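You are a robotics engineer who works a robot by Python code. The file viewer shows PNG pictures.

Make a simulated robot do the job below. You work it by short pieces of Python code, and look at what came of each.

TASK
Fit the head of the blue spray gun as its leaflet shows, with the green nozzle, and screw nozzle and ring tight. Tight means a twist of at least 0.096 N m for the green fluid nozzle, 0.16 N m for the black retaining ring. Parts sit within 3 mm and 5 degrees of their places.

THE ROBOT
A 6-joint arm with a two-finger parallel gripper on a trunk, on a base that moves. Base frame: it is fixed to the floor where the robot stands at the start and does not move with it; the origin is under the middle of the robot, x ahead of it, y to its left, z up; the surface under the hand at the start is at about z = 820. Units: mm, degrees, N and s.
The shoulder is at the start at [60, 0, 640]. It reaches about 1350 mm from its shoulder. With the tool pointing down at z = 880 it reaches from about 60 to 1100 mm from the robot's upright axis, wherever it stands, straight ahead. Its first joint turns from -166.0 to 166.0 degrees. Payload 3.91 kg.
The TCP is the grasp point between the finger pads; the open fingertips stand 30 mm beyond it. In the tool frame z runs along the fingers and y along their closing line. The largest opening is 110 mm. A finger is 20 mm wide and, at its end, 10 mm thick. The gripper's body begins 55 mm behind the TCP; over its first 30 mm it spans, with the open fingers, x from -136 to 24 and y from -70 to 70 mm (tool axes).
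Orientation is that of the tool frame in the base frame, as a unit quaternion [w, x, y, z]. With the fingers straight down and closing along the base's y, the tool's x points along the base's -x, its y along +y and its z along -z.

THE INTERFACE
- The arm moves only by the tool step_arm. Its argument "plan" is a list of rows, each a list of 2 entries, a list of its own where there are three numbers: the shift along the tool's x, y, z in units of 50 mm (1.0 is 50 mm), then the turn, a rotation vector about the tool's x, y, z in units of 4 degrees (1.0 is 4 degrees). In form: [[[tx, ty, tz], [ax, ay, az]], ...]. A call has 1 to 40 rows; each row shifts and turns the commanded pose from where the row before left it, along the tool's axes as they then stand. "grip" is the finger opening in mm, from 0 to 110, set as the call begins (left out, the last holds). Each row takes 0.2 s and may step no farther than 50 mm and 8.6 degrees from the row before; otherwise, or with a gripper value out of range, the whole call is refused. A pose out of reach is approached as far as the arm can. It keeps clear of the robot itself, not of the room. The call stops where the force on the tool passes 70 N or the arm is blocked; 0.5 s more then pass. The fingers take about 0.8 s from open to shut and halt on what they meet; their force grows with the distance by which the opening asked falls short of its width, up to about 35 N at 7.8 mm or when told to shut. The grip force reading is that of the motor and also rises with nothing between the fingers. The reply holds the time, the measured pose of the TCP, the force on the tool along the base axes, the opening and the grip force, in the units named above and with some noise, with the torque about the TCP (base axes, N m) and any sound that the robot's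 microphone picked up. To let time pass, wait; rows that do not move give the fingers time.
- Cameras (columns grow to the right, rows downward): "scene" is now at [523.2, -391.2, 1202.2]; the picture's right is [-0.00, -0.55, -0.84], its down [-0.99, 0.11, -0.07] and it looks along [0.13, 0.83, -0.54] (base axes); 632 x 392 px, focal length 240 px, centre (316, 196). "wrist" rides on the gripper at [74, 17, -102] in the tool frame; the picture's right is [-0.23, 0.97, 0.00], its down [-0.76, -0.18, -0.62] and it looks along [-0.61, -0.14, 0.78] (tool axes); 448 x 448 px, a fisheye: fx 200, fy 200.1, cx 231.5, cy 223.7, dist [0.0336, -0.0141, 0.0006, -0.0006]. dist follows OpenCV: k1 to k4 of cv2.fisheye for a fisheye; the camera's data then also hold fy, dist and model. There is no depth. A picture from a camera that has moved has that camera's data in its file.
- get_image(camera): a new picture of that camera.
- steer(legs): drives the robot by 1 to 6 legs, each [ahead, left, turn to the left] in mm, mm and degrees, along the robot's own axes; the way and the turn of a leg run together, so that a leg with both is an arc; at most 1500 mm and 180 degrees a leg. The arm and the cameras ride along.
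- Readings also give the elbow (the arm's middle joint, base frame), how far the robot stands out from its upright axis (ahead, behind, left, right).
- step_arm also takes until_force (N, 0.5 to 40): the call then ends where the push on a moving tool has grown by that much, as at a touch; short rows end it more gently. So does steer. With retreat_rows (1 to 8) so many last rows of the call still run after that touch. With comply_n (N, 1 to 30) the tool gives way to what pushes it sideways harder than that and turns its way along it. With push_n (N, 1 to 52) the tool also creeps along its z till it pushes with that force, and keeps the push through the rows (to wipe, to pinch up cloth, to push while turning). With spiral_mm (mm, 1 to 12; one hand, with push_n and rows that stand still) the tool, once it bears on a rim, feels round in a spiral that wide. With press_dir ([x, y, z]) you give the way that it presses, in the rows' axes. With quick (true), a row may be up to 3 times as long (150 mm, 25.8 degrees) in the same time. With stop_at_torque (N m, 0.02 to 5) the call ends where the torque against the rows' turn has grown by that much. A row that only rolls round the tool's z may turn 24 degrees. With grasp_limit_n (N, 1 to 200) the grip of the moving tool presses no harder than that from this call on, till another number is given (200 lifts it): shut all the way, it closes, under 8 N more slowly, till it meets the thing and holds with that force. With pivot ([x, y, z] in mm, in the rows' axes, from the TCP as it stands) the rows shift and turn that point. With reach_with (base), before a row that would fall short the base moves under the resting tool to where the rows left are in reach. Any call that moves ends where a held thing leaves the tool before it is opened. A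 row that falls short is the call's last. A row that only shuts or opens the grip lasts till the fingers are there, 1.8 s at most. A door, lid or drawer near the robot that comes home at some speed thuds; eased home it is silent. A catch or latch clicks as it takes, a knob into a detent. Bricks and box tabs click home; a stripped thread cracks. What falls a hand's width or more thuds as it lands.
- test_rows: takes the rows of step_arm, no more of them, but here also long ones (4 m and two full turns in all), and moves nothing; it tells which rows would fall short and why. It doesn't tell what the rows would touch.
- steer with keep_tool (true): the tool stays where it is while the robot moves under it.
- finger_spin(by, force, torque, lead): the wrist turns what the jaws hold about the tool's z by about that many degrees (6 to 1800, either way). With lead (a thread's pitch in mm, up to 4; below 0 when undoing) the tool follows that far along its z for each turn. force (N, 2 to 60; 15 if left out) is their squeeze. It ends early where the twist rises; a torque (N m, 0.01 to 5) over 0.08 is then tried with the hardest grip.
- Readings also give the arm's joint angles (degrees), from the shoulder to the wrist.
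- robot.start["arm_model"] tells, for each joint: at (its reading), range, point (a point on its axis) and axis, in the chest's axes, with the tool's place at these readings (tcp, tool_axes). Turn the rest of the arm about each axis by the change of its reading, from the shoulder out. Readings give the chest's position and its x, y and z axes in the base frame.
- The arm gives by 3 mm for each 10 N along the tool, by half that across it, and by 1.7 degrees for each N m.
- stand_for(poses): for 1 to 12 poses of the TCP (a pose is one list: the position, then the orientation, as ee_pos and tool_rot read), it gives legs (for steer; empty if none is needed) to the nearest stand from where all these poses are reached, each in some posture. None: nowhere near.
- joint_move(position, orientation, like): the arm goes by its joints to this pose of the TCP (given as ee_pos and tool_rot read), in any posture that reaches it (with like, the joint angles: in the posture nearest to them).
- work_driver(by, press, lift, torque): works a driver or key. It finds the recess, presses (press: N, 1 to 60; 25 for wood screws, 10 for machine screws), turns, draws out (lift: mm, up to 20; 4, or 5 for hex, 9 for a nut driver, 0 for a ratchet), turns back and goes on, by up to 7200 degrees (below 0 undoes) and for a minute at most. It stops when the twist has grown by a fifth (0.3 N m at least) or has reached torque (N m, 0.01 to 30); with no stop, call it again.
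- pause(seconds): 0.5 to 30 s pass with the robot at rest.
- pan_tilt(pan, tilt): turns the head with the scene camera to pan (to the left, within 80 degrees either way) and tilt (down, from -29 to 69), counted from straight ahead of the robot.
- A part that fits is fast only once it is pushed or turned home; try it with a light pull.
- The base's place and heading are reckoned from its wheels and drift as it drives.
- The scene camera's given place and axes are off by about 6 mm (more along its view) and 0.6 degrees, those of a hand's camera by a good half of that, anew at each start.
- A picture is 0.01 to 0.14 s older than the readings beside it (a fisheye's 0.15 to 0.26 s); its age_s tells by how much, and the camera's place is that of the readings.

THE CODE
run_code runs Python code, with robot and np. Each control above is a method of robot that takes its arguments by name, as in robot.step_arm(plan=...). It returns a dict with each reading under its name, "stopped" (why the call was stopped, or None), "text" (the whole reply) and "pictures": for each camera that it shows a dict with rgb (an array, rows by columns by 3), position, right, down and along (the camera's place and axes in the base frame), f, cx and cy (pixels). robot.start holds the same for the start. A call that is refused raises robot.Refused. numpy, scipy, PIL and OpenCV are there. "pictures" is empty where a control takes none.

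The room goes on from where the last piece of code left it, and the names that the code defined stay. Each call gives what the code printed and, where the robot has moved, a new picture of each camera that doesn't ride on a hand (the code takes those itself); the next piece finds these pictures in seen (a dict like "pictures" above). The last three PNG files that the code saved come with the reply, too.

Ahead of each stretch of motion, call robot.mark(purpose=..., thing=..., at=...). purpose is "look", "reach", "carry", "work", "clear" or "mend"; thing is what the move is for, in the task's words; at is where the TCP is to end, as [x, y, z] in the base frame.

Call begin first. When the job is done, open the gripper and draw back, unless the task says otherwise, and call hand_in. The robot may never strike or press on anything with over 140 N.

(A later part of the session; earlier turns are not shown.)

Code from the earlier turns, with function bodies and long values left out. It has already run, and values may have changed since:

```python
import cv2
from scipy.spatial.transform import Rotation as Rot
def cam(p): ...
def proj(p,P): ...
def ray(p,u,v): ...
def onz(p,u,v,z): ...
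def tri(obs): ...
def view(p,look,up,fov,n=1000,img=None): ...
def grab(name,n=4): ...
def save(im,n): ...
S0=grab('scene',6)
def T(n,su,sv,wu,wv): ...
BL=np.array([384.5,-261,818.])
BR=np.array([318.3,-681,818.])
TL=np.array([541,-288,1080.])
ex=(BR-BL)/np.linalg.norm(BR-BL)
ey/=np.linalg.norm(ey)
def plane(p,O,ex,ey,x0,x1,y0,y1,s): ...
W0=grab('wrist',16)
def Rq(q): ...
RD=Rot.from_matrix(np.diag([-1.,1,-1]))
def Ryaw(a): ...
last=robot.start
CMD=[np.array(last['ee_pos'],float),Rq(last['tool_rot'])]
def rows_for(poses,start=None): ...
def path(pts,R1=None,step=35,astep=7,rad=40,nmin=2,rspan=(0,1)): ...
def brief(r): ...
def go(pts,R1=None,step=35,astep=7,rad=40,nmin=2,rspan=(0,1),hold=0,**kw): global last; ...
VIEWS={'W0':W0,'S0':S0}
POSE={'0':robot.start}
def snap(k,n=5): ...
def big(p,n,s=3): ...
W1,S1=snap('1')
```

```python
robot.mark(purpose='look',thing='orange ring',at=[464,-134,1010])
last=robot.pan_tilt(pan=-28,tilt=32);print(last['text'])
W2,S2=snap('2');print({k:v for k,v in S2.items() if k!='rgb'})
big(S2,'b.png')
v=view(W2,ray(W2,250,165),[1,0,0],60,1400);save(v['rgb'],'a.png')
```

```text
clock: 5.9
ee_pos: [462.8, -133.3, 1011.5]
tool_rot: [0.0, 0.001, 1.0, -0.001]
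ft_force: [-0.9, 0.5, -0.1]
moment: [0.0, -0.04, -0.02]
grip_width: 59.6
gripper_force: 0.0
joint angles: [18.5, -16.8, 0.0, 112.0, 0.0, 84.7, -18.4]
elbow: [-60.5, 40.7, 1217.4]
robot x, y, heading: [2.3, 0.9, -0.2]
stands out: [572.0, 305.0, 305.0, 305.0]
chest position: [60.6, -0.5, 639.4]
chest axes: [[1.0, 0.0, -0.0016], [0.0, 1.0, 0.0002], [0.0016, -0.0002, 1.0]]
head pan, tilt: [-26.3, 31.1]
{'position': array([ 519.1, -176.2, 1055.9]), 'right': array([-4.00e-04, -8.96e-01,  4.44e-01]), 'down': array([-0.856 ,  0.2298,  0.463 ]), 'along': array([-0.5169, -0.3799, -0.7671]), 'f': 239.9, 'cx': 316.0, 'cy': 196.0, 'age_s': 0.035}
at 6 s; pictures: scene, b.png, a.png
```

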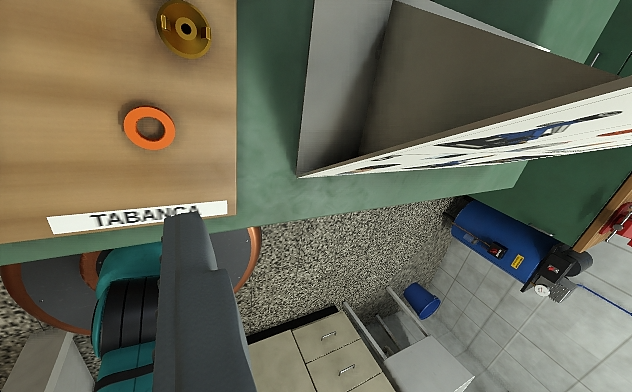

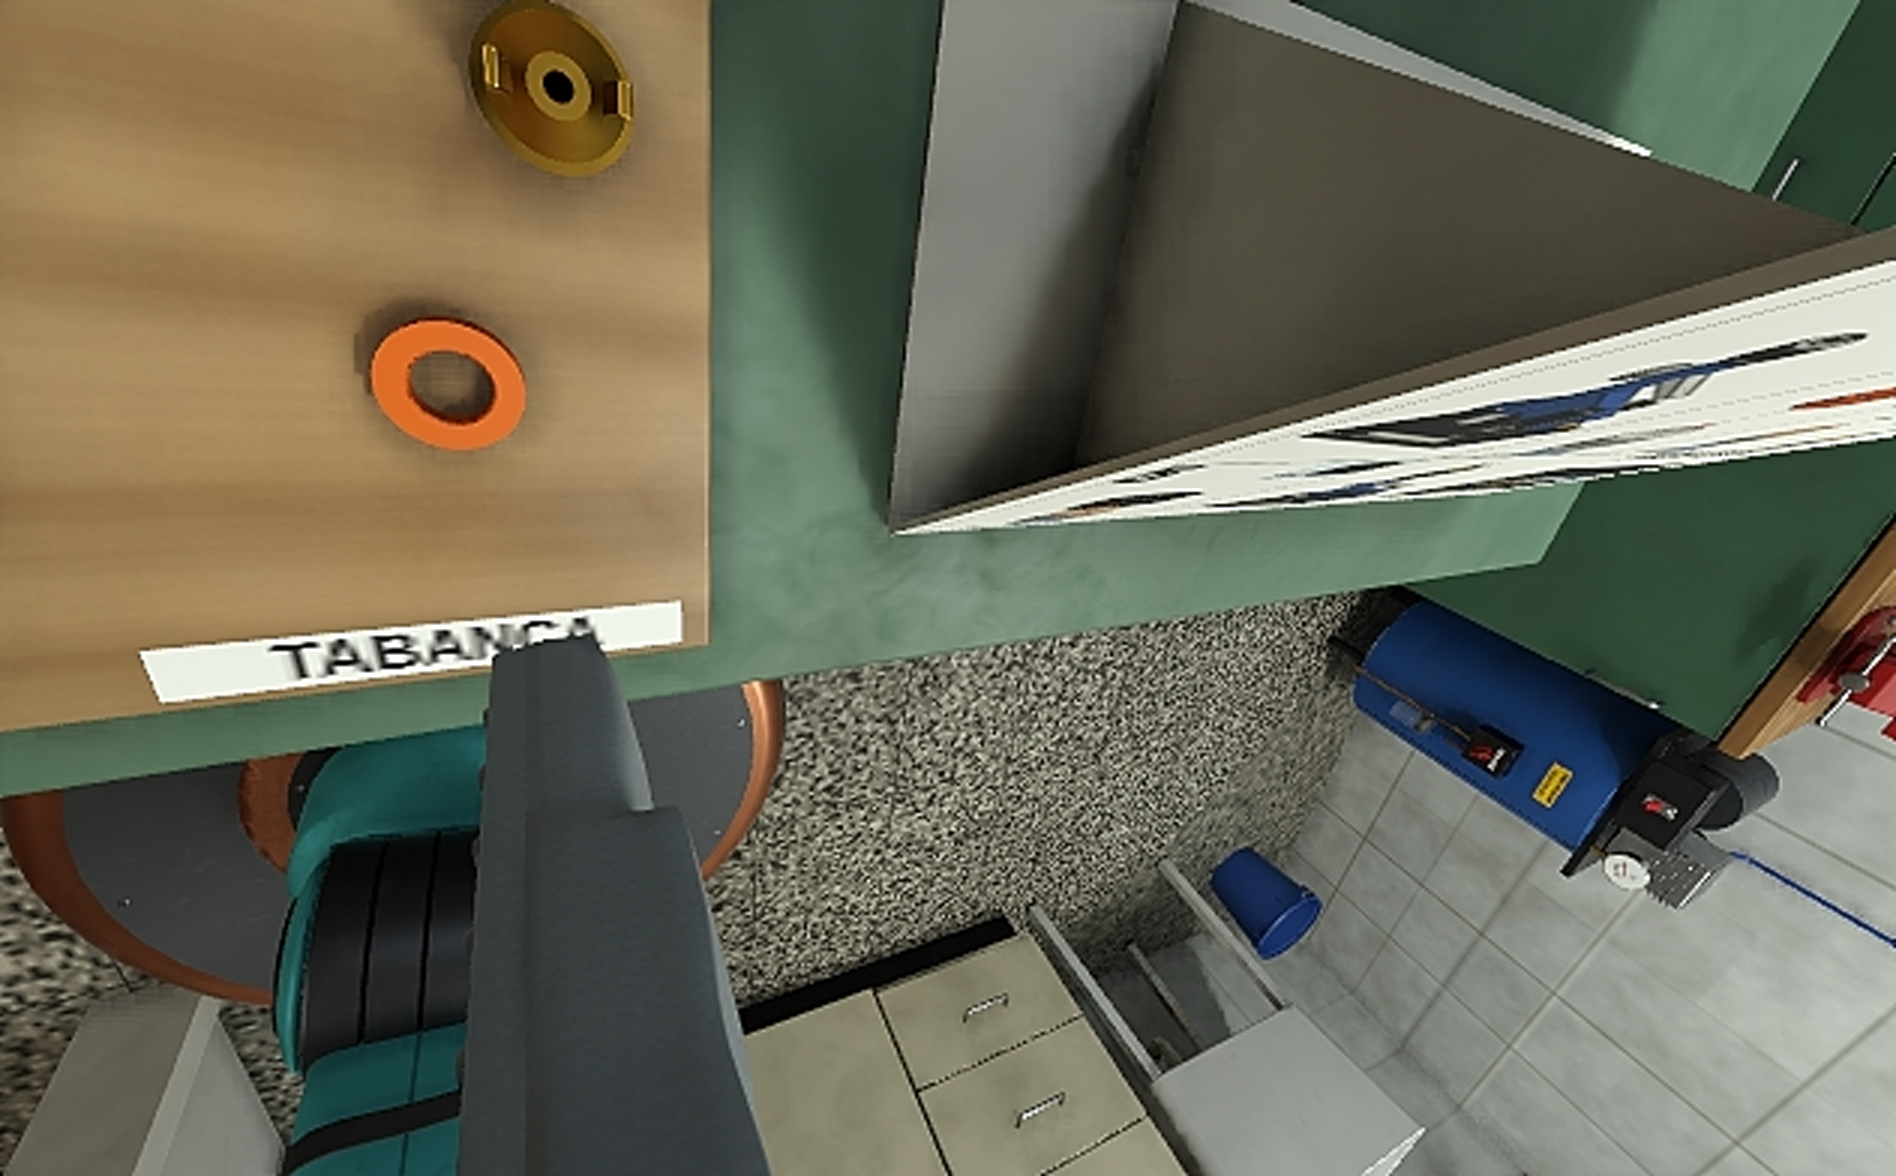

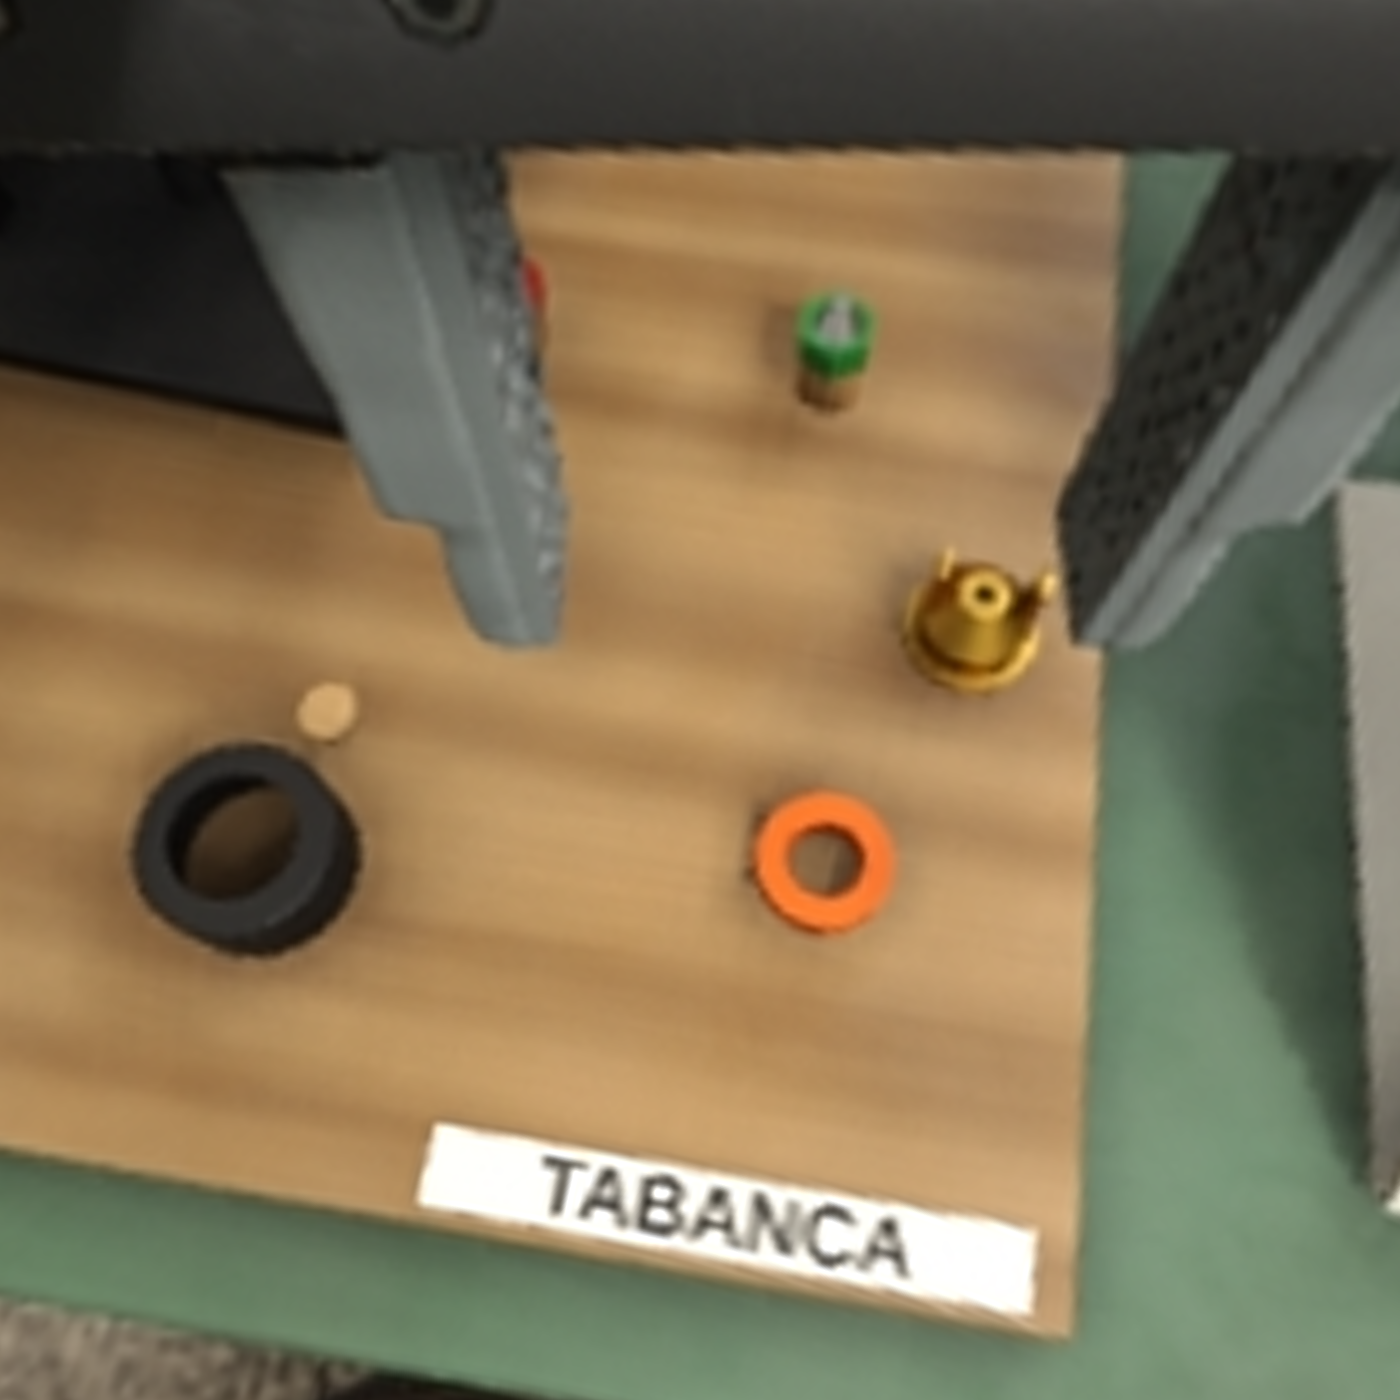

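```python
last=robot.pan_tilt(pan=2,tilt=24);print(last['text'])
W3,S3=snap('3');print({k:v for k,v in S3.items() if k!='rgb'})
big(S3,'b.png')
```

```text
clock: 7.2
ee_pos: [462.8, -133.3, 1011.5]
tool_rot: [0.0, 0.001, 1.0, -0.001]
ft_force: [0.0, 0.0, 0.5]
moment: [-0.02, -0.01, 0.01]
grip_width: 59.6
gripper_force: 0.1
joint angles: [18.5, -16.8, 0.0, 112.0, 0.0, 84.7, -18.4]
elbow: [-60.5, 40.7, 1217.4]
robot x, y, heading: [2.3, 0.9, -0.2]
stands out: [576.0, 305.0, 305.0, 305.0]
chest position: [60.6, -0.5, 639.4]
chest axes: [[1.0, 0.0, -0.0016], [0.0, 1.0, 0.0002], [0.0016, -0.0002, 1.0]]
head pan, tilt: [2.1, 24.0]
{'position': array([ 531.2, -130.6, 1043.4]), 'right': array([-3.000e-04, -9.994e-01, -3.510e-02]), 'down': array([-0.9138, -0.014 ,  0.4058]), 'along': array([-0.4061,  0.0322, -0.9133]), 'f': 239.9, 'cx': 316.0, 'cy': 196.0, 'age_s': 0.03}
at 7 s; pictures: scene, b.png
```

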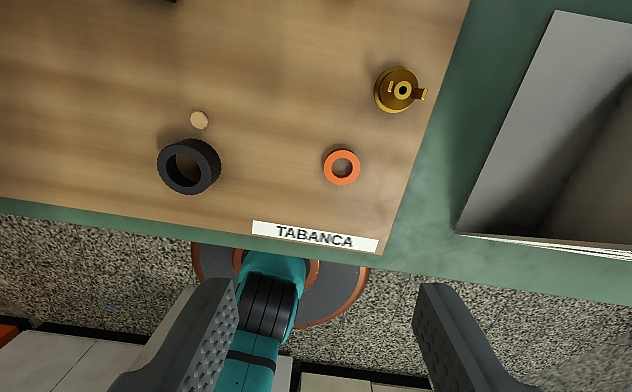

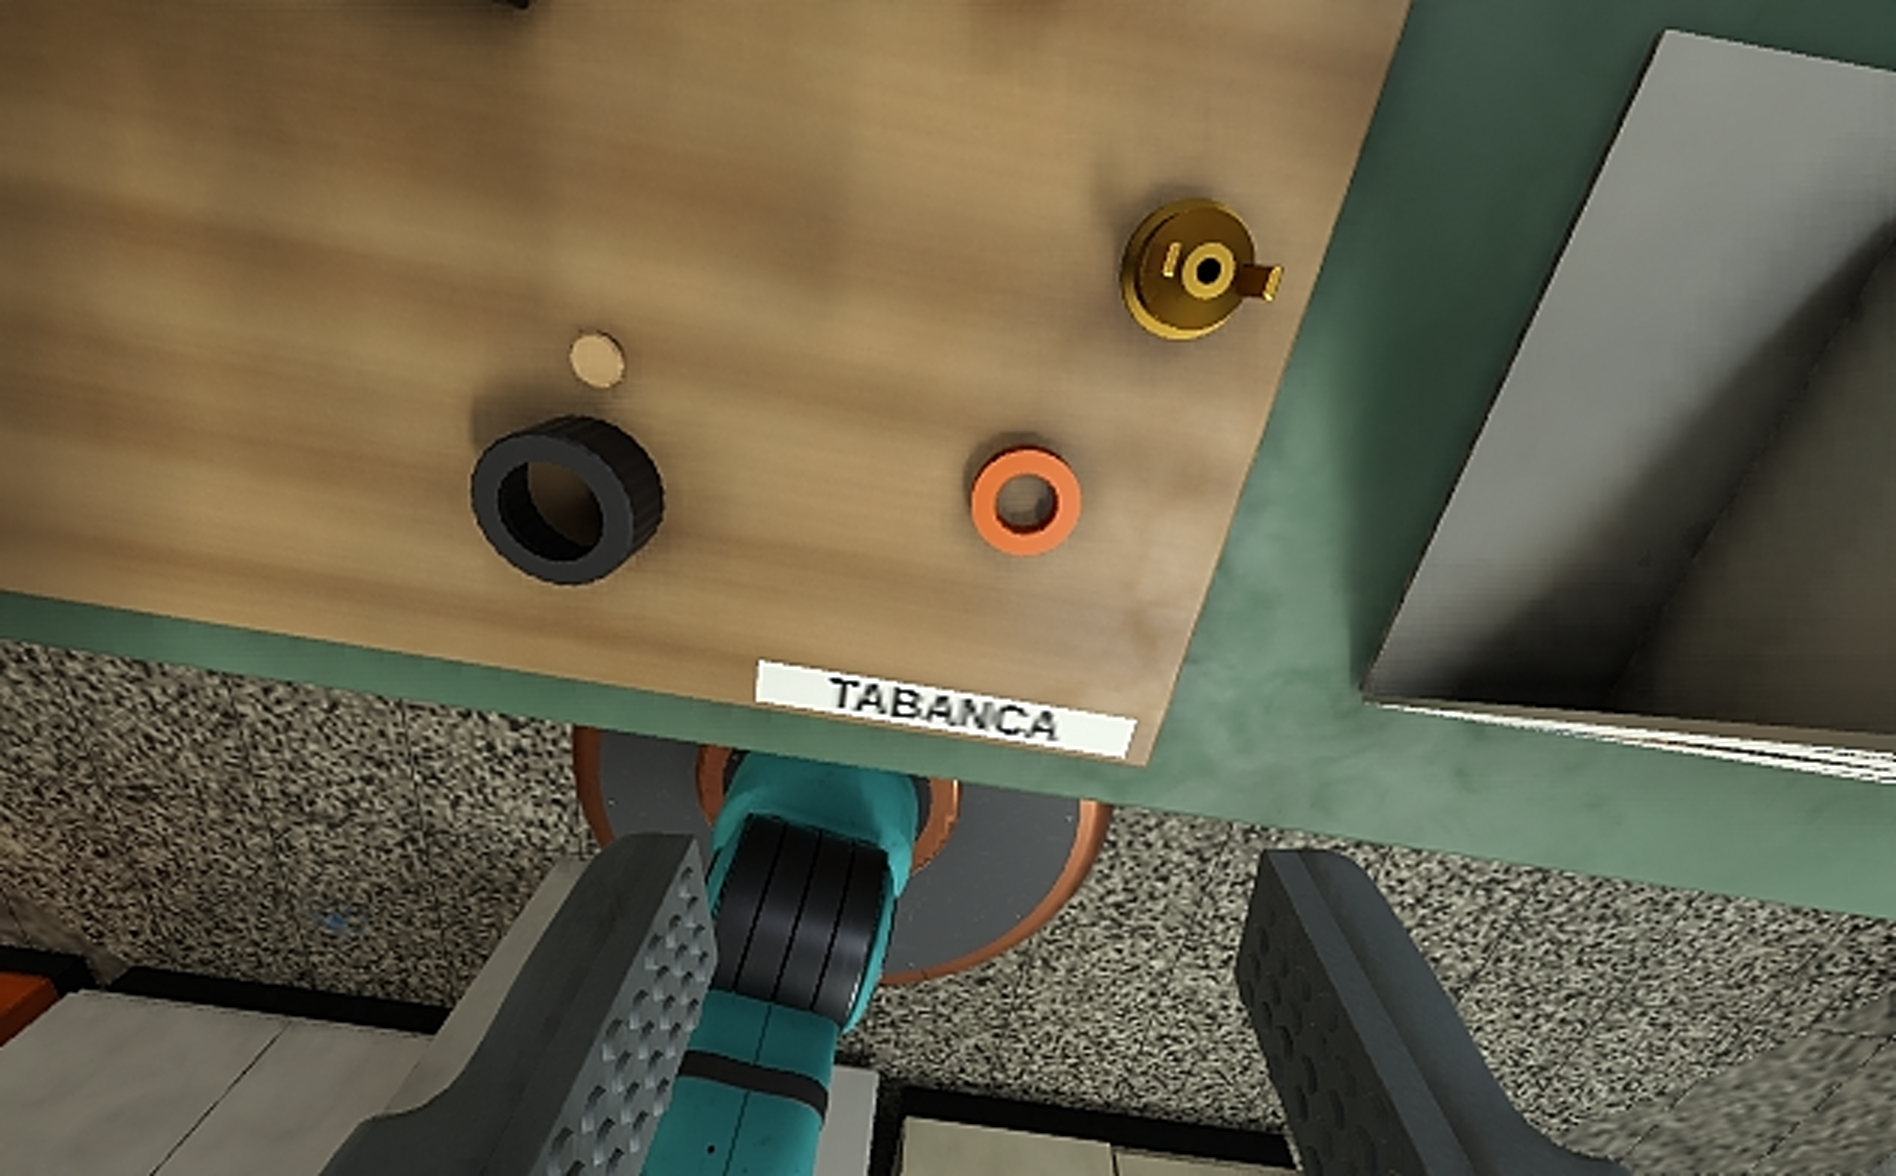

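```python
from scipy.optimize import least_squares
def px(u,v,s=3): return ((u+.5)/s-.5,(v+.5)/s-.5)
OBS=[]
def add(view_,**kw):
    for n,(u,v) in kw.items(): OBS.append((view_,n,*px(u,v)))
add('S0',orange=(1260,789),black=(1072,766),dot=(1100,708),gun=(876,478),bc=(1378,1016),l1=(1147,867),l2=(1143,893),l3=(1357,965),l4=(1355,1001),bc2=(1441,303),pl1=(1093,595))
add('W0',orange=(1139,411),black=(1264,413),dot=(1237,451),bc=(1084,279),l1=(1220,338),l2=(1222,315),l3=(1091,309),l4=(1094,285),pl1=(1223,533))
add('W3',orange=(673,430),black=(960,391),dot=(930,459),cap=(625,575),bc=(515,254),l1=(836,270),l2=(835,236),l3=(538,291),l4=(532,257))
add('S1',gun=(1192,271),pl1=(1814,683))
add('S2',orange=(448,385),cap=(559,88),bc=(708,644),l1=(139,650),l2=(161,703),l3=(681,602),l4=(682,640))
add('S3',orange=(1026,502),black=(552,508),dot=(596,360),cap=(1209,271),bc=(1146,766),l1=(758,660),l2=(756,701),l3=(1137,720),l4=(1125,759))
def corr(p,c):
    M=np.stack([p['right'],p['down'],p['along']],1);M2=M@Rot.from_rotvec(c[3:6],degrees=True).as_matrix()
    q=dict(p);q['position']=p['position']+M@c[:3];q['right'],q['down'],q['along']=M2.T;return q
names=sorted({o[1] for o in OBS})
X0={n:tri([(VIEWS[o[0]],o[2],o[3]) for o in OBS if o[1]==n])[0] for n in names}
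def res(x):
    C={'S':x[:6],'W':x[6:12]};P=dict(zip(names,x[12:].reshape(-1,3)))
    r=[(proj(corr(VIEWS[k],C[k[0]]),P[n])[0]-[u,v])/.5 for k,n,u,v in OBS]
    return np.r_[np.concatenate(r),x[:3]/4,x[3:6]/.5,x[6:9]/2.5,x[9:12]/.3]
s=least_squares(res,np.r_[np.zeros(12),np.concatenate([X0[n] for n in names])],loss='soft_l1')
sd=np.sqrt(np.diag(np.linalg.inv(s.jac.T@s.jac)))
print(s.x[:12].round(2),sd[:12].round(2))
for n,p,e in zip(names,s.x[12:].reshape(-1,3),sd[12:].reshape(-1,3)):print(n,p.round(1),e.round(1))
print((s.fun[:-12]*.5).round(1))
CAL={'S':s.x[:6],'W':s.x[6:12]}
def V(k): return corr(VIEWS[k],CAL[k[0]])
tp=np.array(last['ee_pos'])
for k in('S3','W3'):
    print(k,((proj(V(k),[tp+[a,b,-30] for a in(10,-10) for b in (29.8,-29.8)])+.5)*3-.5).round())
```

```text
code8:23: RuntimeWarning: invalid value encountered in sqrt
  sd=np.sqrt(np.diag(np.linalg.inv(s.jac.T@s.jac)))
[ 2.88  2.86  4.67 -0.12  0.25  0.06 -2.94  2.82  3.76 -0.3  -0.09 -0.16] [1.46 2.77 1.03 0.1  0.18 0.12 1.38 2.16 2.03 0.35 0.16 0.15]
bc [ 365.2 -197.   830.4] [2.6 1.8 1.4]
bc2 [981.4 -31.7 237.3] [nan nan nan]
black [465.1 -16.5 850.5] [2.7 1.5 2.3]
cap [ 525.9 -189.   852.8] [3.  1.9 2. ]
dot [503.2 -28.7 834.4] [2.9 1.5 2.4]
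gun [655.3  20.7 983.4] [3.2 2.2 2.7]
l1 [406.3 -62.8 831.3] [2.6 1.5 1.9]
l2 [390.4 -60.4 831.9] [2.6 1.5 2. ]
l3 [ 385.8 -191.2  832.4] [2.6 1.8 1.4]
l4 [ 369.7 -188.9  831.9] [2.6 1.8 1.3]
orange [ 464.4 -149.1  837.8] [2.8 1.7 1.7]
pl1 [582.6 -26.8 836. ] [2.7 1.8 2.2]
[ 0.1  0.   0.   0.1  0.1  0.5 -0.1 -0.1 -1.1  0.1  0.2 -0.2  0.7 -0.3
 -0.1  0.7 -0.1 -0.  -0.  -0.   0.1 -0.   0.5  0.3 -0.2  0.8 -0.2 -0.1
 -0.2 -0.5 -0.7 -0.1 -0.3  1.2  0.6 -0.8  0.1 -0.3  0.2 -0.1  0.1  0.1
  0.4 -0.1 -0.1  0.2 -0.2 -0.1 -0.2  0.  -0.3  0.1 -0.2 -0.3  0.1  0.3
  0.4  0.1  0.   0.   0.  -0.   0.6  0.  -0.1 -0.2  0.1 -0.2 -0.2  0.2
 -0.1  0.2  0.1 -0.4  0.4  0.4 -0.7 -0.1  0.1  0.  -0.1 -0.1  0.   0.2
 -0.  -0.1 -0.  -0.  -0.2  0.  -0.  -0.   0.1 -0.5]
S3 [[ 684.  824.]
 [1252.  836.]
 [ 710.  956.]
 [1222.  970.]]
W3 [[835. 582.]
 [610. 625.]
 [826. 511.]
 [586. 560.]]
at 7 s; pictures: none, as the robot has not moved
```

```python
OBS=[o for o in OBS if o[1]!='bc2']
robot.mark(purpose='reach',thing='orange ring',at=[464,-149,895])
go([[464,-149,895]],Ryaw(0),step=30)
W4,S4=snap('4');big(W4,'a.png');big(S4,'b.png')
```

```text
clock: 8.9
ee_pos: [461.9, -148.9, 895.0]
tool_rot: [0.0, 0.001, 1.0, 0.0]
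ft_force: [-0.3, 0.0, 0.6]
moment: [-0.01, 0.02, 0.0]
grip_width: 59.6
gripper_force: 0.1
joint angles: [20.3, -15.0, 0.0, 122.7, 0.0, 72.2, -20.3]
elbow: [-44.0, 37.0, 1224.6]
joints allow a turn about the tool's z of: [190.0, -150.0]
robot x, y, heading: [2.3, 0.9, -0.2]
stands out: [576.0, 305.0, 305.0, 305.0]
chest position: [60.6, -0.6, 639.4]
chest axes: [[1.0, 0.0, -0.0016], [0.0, 1.0, 0.0002], [0.0016, -0.0002, 1.0]]
head pan, tilt: [2.1, 24.0]
at 9 s; pictures: scene, a.png, b.png
```

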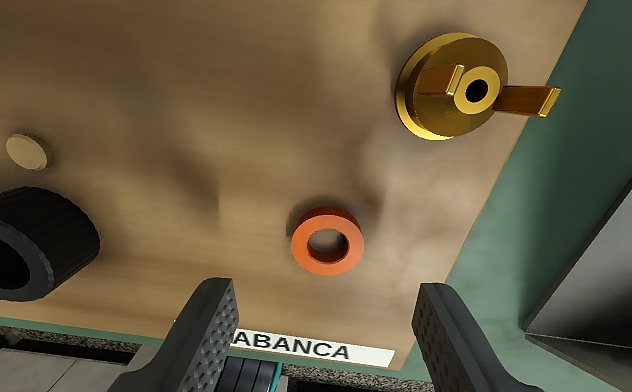

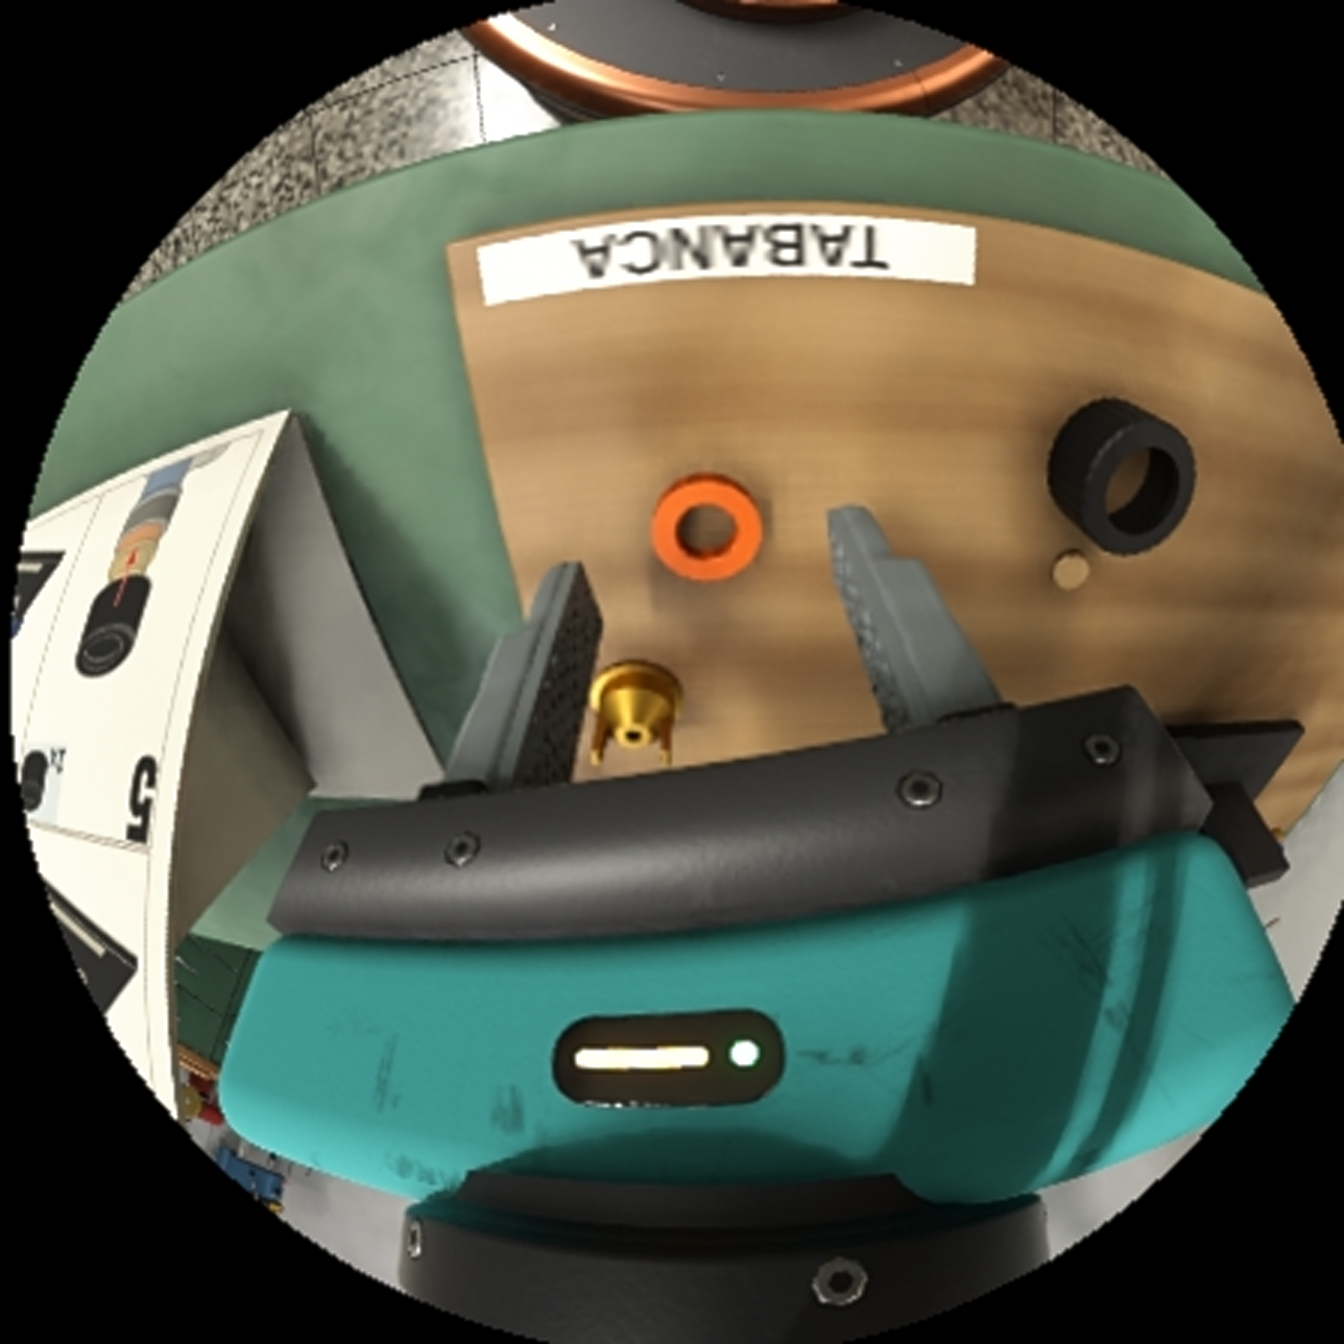

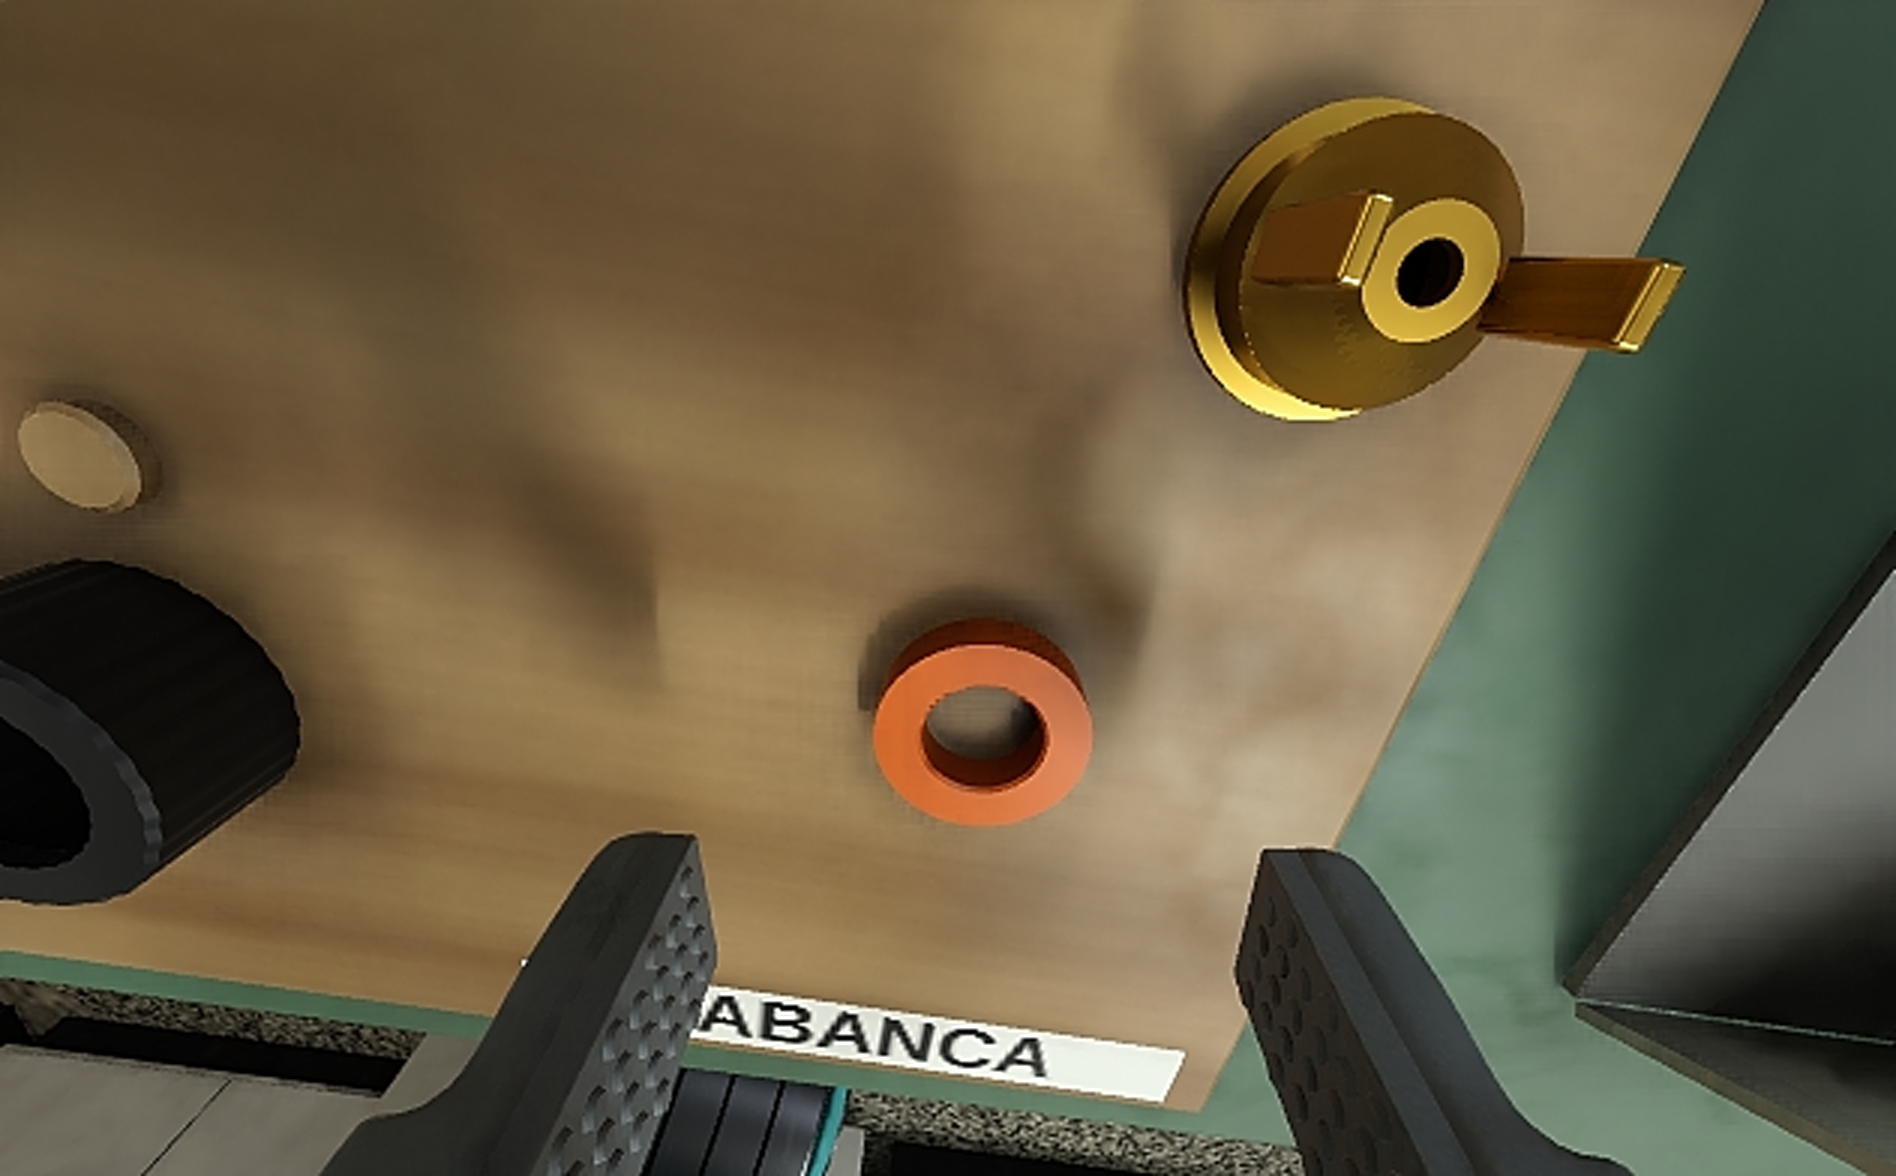

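```python
add('W4',orange=(707,530),black=(1139,486),dot=(1071,571),cap=(633,736),bc=(447,244),l1=(974,285),l2=(976,227),l3=(485,305),l4=(478,247))
add('S4',orange=(984,739),dot=(81,458),cap=(1430,273),bc=(1199,1112),l3=(1185,1052),l4=(1165,1103),l1=(525,958))
FO=[('S4',-1,1,697,835),('S4',1,1,718,955),('S4',-1,-1,1262,850),('S4',1,-1,1235,970),('W4',1,1,828,513),('W4',-1,1,832,580),('W4',1,-1,581,563),('W4',-1,-1,604,622)]
def toolpose(k): r=POSE[k[1:]];return np.array(r['ee_pos'],float),Rq(r['tool_rot'])
def bundle():
    global CAL,PT
    names=sorted({o[1] for o in OBS})
    X0={n:tri([(V(o[0]),o[2],o[3]) for o in OBS if o[1]==n])[0] for n in names}
    def res(x):
        C={'S':x[:6],'W':x[6:12]};P=dict(zip(names,x[15:].reshape(-1,3)))
        r=[(proj(corr(VIEWS[k],C[k[0]]),P[n])[0]-[u,v])/(.9 if k[1:] in '012' else .45) for k,n,u,v in OBS]
        for k,a,b,u,v in FO:
            t,R=toolpose(k);r.append((proj(corr(VIEWS[k],C[k[0]]),t+R.apply([a*x[12],b*x[13],x[14]]))[0]-px(u,v))/.6)
        return np.r_[np.concatenate(r),x[:3]/4,x[3:6]/.5,x[6:9]/2.5,x[9:12]/.3,(x[12]-10)/1,(x[13]-29.8)/.5,(x[14]-30)/.5]
    s=least_squares(res,np.r_[CAL['S'],CAL['W'],10,29.8,30,np.concatenate([X0[n] for n in names])],loss='soft_l1')
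    sd=np.sqrt(np.diag(np.linalg.inv(s.jac.T@s.jac)))
    print(s.x[:15].round(2),sd[:15].round(2),'rms',np.sqrt(np.mean(s.fun**2)))
    PT=dict(zip(names,s.x[15:].reshape(-1,3)))
    for n,e in zip(names,sd[15:].reshape(-1,3)):print(n,PT[n].round(1),e.round(1))
    CAL={'S':s.x[:6],'W':s.x[6:12]};return s
s=bundle();print(s.fun[-31:].round(1))
def circ(c,r,n=72,R=None):
    a=np.linspace(0,2*np.pi,n,endpoint=False);d=np.stack([r*np.cos(a),r*np.sin(a),0*a],1)
    return np.array(c)+(d if R is None else R.apply(d))
def overlay(k,c,curves,half=50,s=8,gain=1.):
    p=V(k);u,v=proj(p,c)[0];u0,v0=int(u-half),int(v-half)
    M=np.array([[1/s,0,u0+.5/s-.5],[0,1/s,v0+.5/s-.5]])
    im=cv2.warpAffine(p['rgb'],M,(2*half*s,2*half*s),flags=cv2.INTER_CUBIC|cv2.WARP_INVERSE_MAP)
    if gain!=1: im=(255*(im/255.)**(1/gain)).astype(np.uint8)
    cols=[(0,255,255),(255,0,255),(0,255,0),(255,255,0),(255,0,0),(80,80,255),(255,255,255)]
    for i,C in enumerate(curves):
        for q in (proj(p,C)-[u0,v0]+.5)*s-.5: cv2.circle(im,(int(round(q[0])),int(round(q[1]))),1,cols[i%7],-1)
    return im
o=PT['orange'];cs=[circ(o,16),circ(o,9),circ(o-[0,0,7],16),circ(o-[0,0,7],9)]
save(np.hstack([overlay('S4',o,cs,48,8),overlay('W4',o,cs,24,16)]),'a.png')
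```

```text
[ 2.87  1.66  4.72 -0.17  0.36  0.07 -5.02  1.49  4.02 -0.59  0.16 -0.09
  9.21 30.36 29.87] [0.18 0.34 0.34 0.08 0.07 0.08 0.43 0.45 0.56 0.12 0.11 0.09 0.13 0.16
 0.39] rms 0.6423505359580759
bc [ 366.  -197.4  830.2] [0.5 0.3 0.5]
black [465.7 -16.5 849. ] [0.4 0.6 0.9]
cap [ 527.  -189.7  850.9] [0.3 0.4 0.7]
dot [503.9 -28.6 832.9] [0.3 0.5 0.5]
gun [656.8  20.9 982.6] [2.2 2.3 3. ]
l1 [406.8 -63.5 830.3] [0.5 0.4 0.6]
l2 [390.9 -61.  830.9] [0.4 0.5 1. ]
l3 [ 386.1 -191.8  831. ] [0.4 0.3 0.5]
l4 [ 370.1 -189.5  831.2] [0.5 0.3 0.5]
orange [ 464.6 -150.   837.4] [0.4 0.2 0.7]
pl1 [583.5 -27.4 836. ] [0.7 0.6 2.4]
[-0.   0.4  0.3  0.2  0.7 -0.5 -0.3 -0.1 -0.8  0.2  1.3 -0.8  0.8 -0.1
  0.5  0.1  0.7  0.4  1.2 -0.3  0.7  0.1 -2.   0.6  1.6 -2.   0.5 -0.3
 -0.8  1.1 -0.3]
at 9 s; pictures: a.png
```

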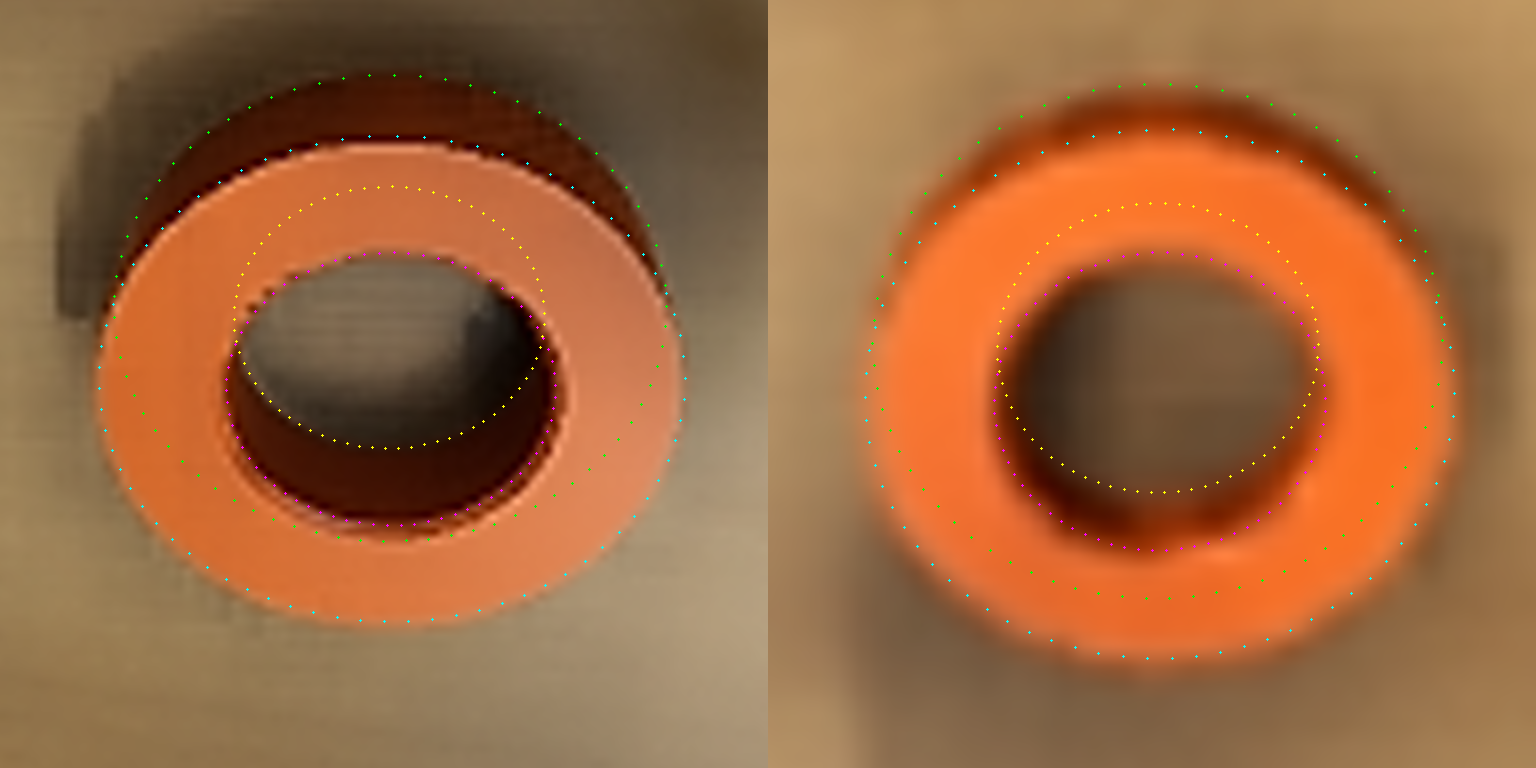

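```python
def sync(): CMD[:]=[np.array(last['ee_pos'],float),Rq(last['tool_rot'])]
def go(pts,R1=None,step=35,astep=7,rad=40,nmin=2,rspan=(0,1),hold=0,**kw):
    global last
    sync();ps=path(pts,R1,step,astep,rad,nmin,rspan)
    last=robot.step_arm(plan=rows_for(ps)+[[[0,0,0],[0,0,0]]]*hold,**kw)
    show(last);return last
def show(r): print(' | '.join(l for l in r['text'].split('\n') if not l.startswith(('elbow','robot x','stands','chest','head'))))
def still(n=1,**kw):
    global last
    last=robot.step_arm(plan=[[[0,0,0],[0,0,0]]]*n,**kw);show(last);return last
robot.mark(purpose='reach',thing='orange ring',at=[464.5,-150,862])
go([[464.5,-150,862.2]],Ryaw(0),step=10,grip=44)
W5,S5=snap('5')
o=np.array([464.5,-150,838]);cs=[circ(o,16),circ(o,9),circ(o-[0,0,8],16),circ(o-[0,0,8],9)]
save(np.hstack([overlay('S5',o,cs,96,4),overlay('W5',o,cs,48,8)]),'a.png')
```

```text
clock: 10.5 | ee_pos: [464.9, -149.7, 863.3] | tool_rot: [0.0, 0.001, 1.0, 0.0] | ft_force: [0.2, 0.9, -0.1] | moment: [0.0, -0.01, 0.01] | grip_width: 43.3 | gripper_force: 0.0 | joint angles: [20.3, -13.8, 0.0, 125.3, 0.0, 68.4, -20.3] | joints allow a turn about the tool's z of: [190.0, -150.0]
at 10 s; pictures: scene, a.png
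```

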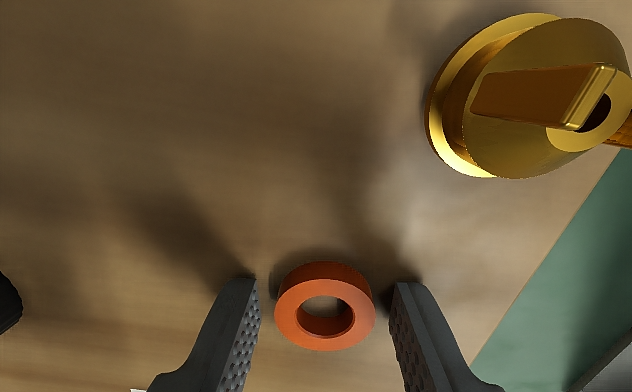

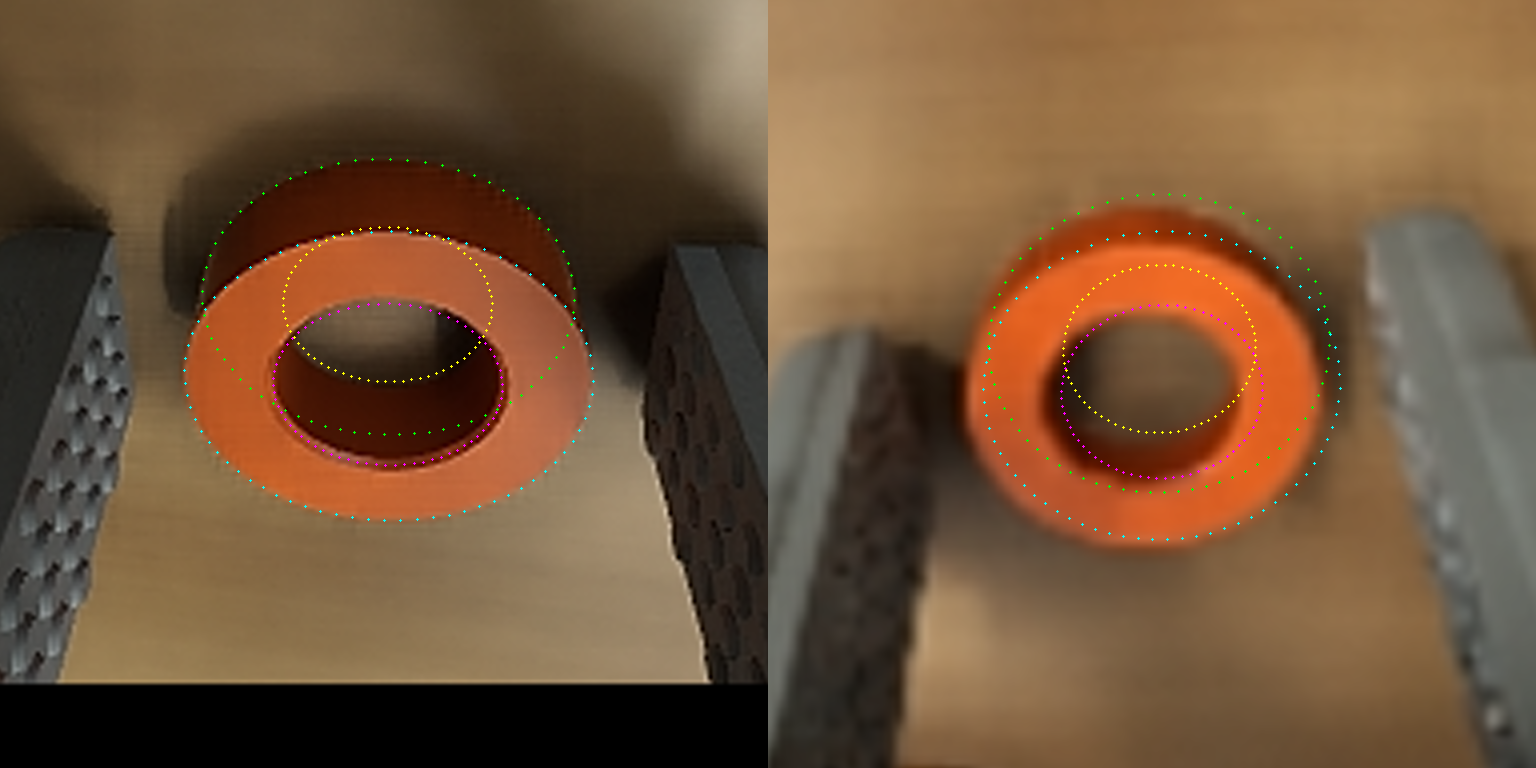

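```python
for k in('W0','W3','W4','W5','S3','S4','S5'):
    t,R=toolpose(k);p=VIEWS[k];print(k,R.inv().apply(p['position']-t).round(2),R.inv().apply(p['along']).round(4),R.inv().apply(p['right']).round(4),p['cx'],p['cy'])
def shift(a,b,box):
    x0,x1,y0,y1=box;f=lambda p:cv2.cvtColor(p['rgb'],cv2.COLOR_RGB2GRAY)[y0:y1,x0:x1].astype(np.float32)
    return np.round(cv2.phaseCorrelate(f(a),f(b),cv2.createHanningWindow((x1-x0,y1-y0),cv2.CV_32F))[0],2)
Wn=grab('wrist',3)
for p in(W0,W3,W5,Wn):print(shift(W4,p,(170,280,320,390)))
r=robot.get_image(camera='wrist');print(r['text'],r.keys())
big(Wn,'a.png')
```

```text
W0 [  75.2    17.2  -100.05] [-0.608  -0.1416  0.7812] [-0.2282  0.9736 -0.0011] 231.5 223.7
W3 [  75.33   16.45 -101.93] [-0.6062 -0.1402  0.783 ] [-2.262e-01  9.742e-01 -7.000e-04] 231.5 223.7
W4 [  74.64   18.35 -102.7 ] [-0.6067 -0.1404  0.7824] [-2.256e-01  9.743e-01 -2.000e-04] 231.5 223.7
W5 [  74.83   16.55 -101.1 ] [-0.6072 -0.1417  0.7818] [-0.2255  0.9743  0.0015] 231.5 223.7
S3 [-68.39   2.77 -31.91] [0.4062 0.0332 0.9132] [-0.0017 -0.9993  0.0371] 316.0 196.0
S4 [-68.99   4.24 -33.3 ] [0.406  0.0317 0.9133] [-0.0018 -0.9994  0.0354] 316.0 196.0
S5 [-68.89   3.74 -31.7 ] [0.4069 0.0319 0.9129] [-0.0018 -0.9994  0.0357] 316.0 196.0
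[-0.08 -0.02]
[-0.12  0.01]
[ 0. -0.]
[-0.02  0.  ]
taken dict_keys(['stopped', 'text', 'taken', 'pictures'])
at 10 s; pictures: a.png
```

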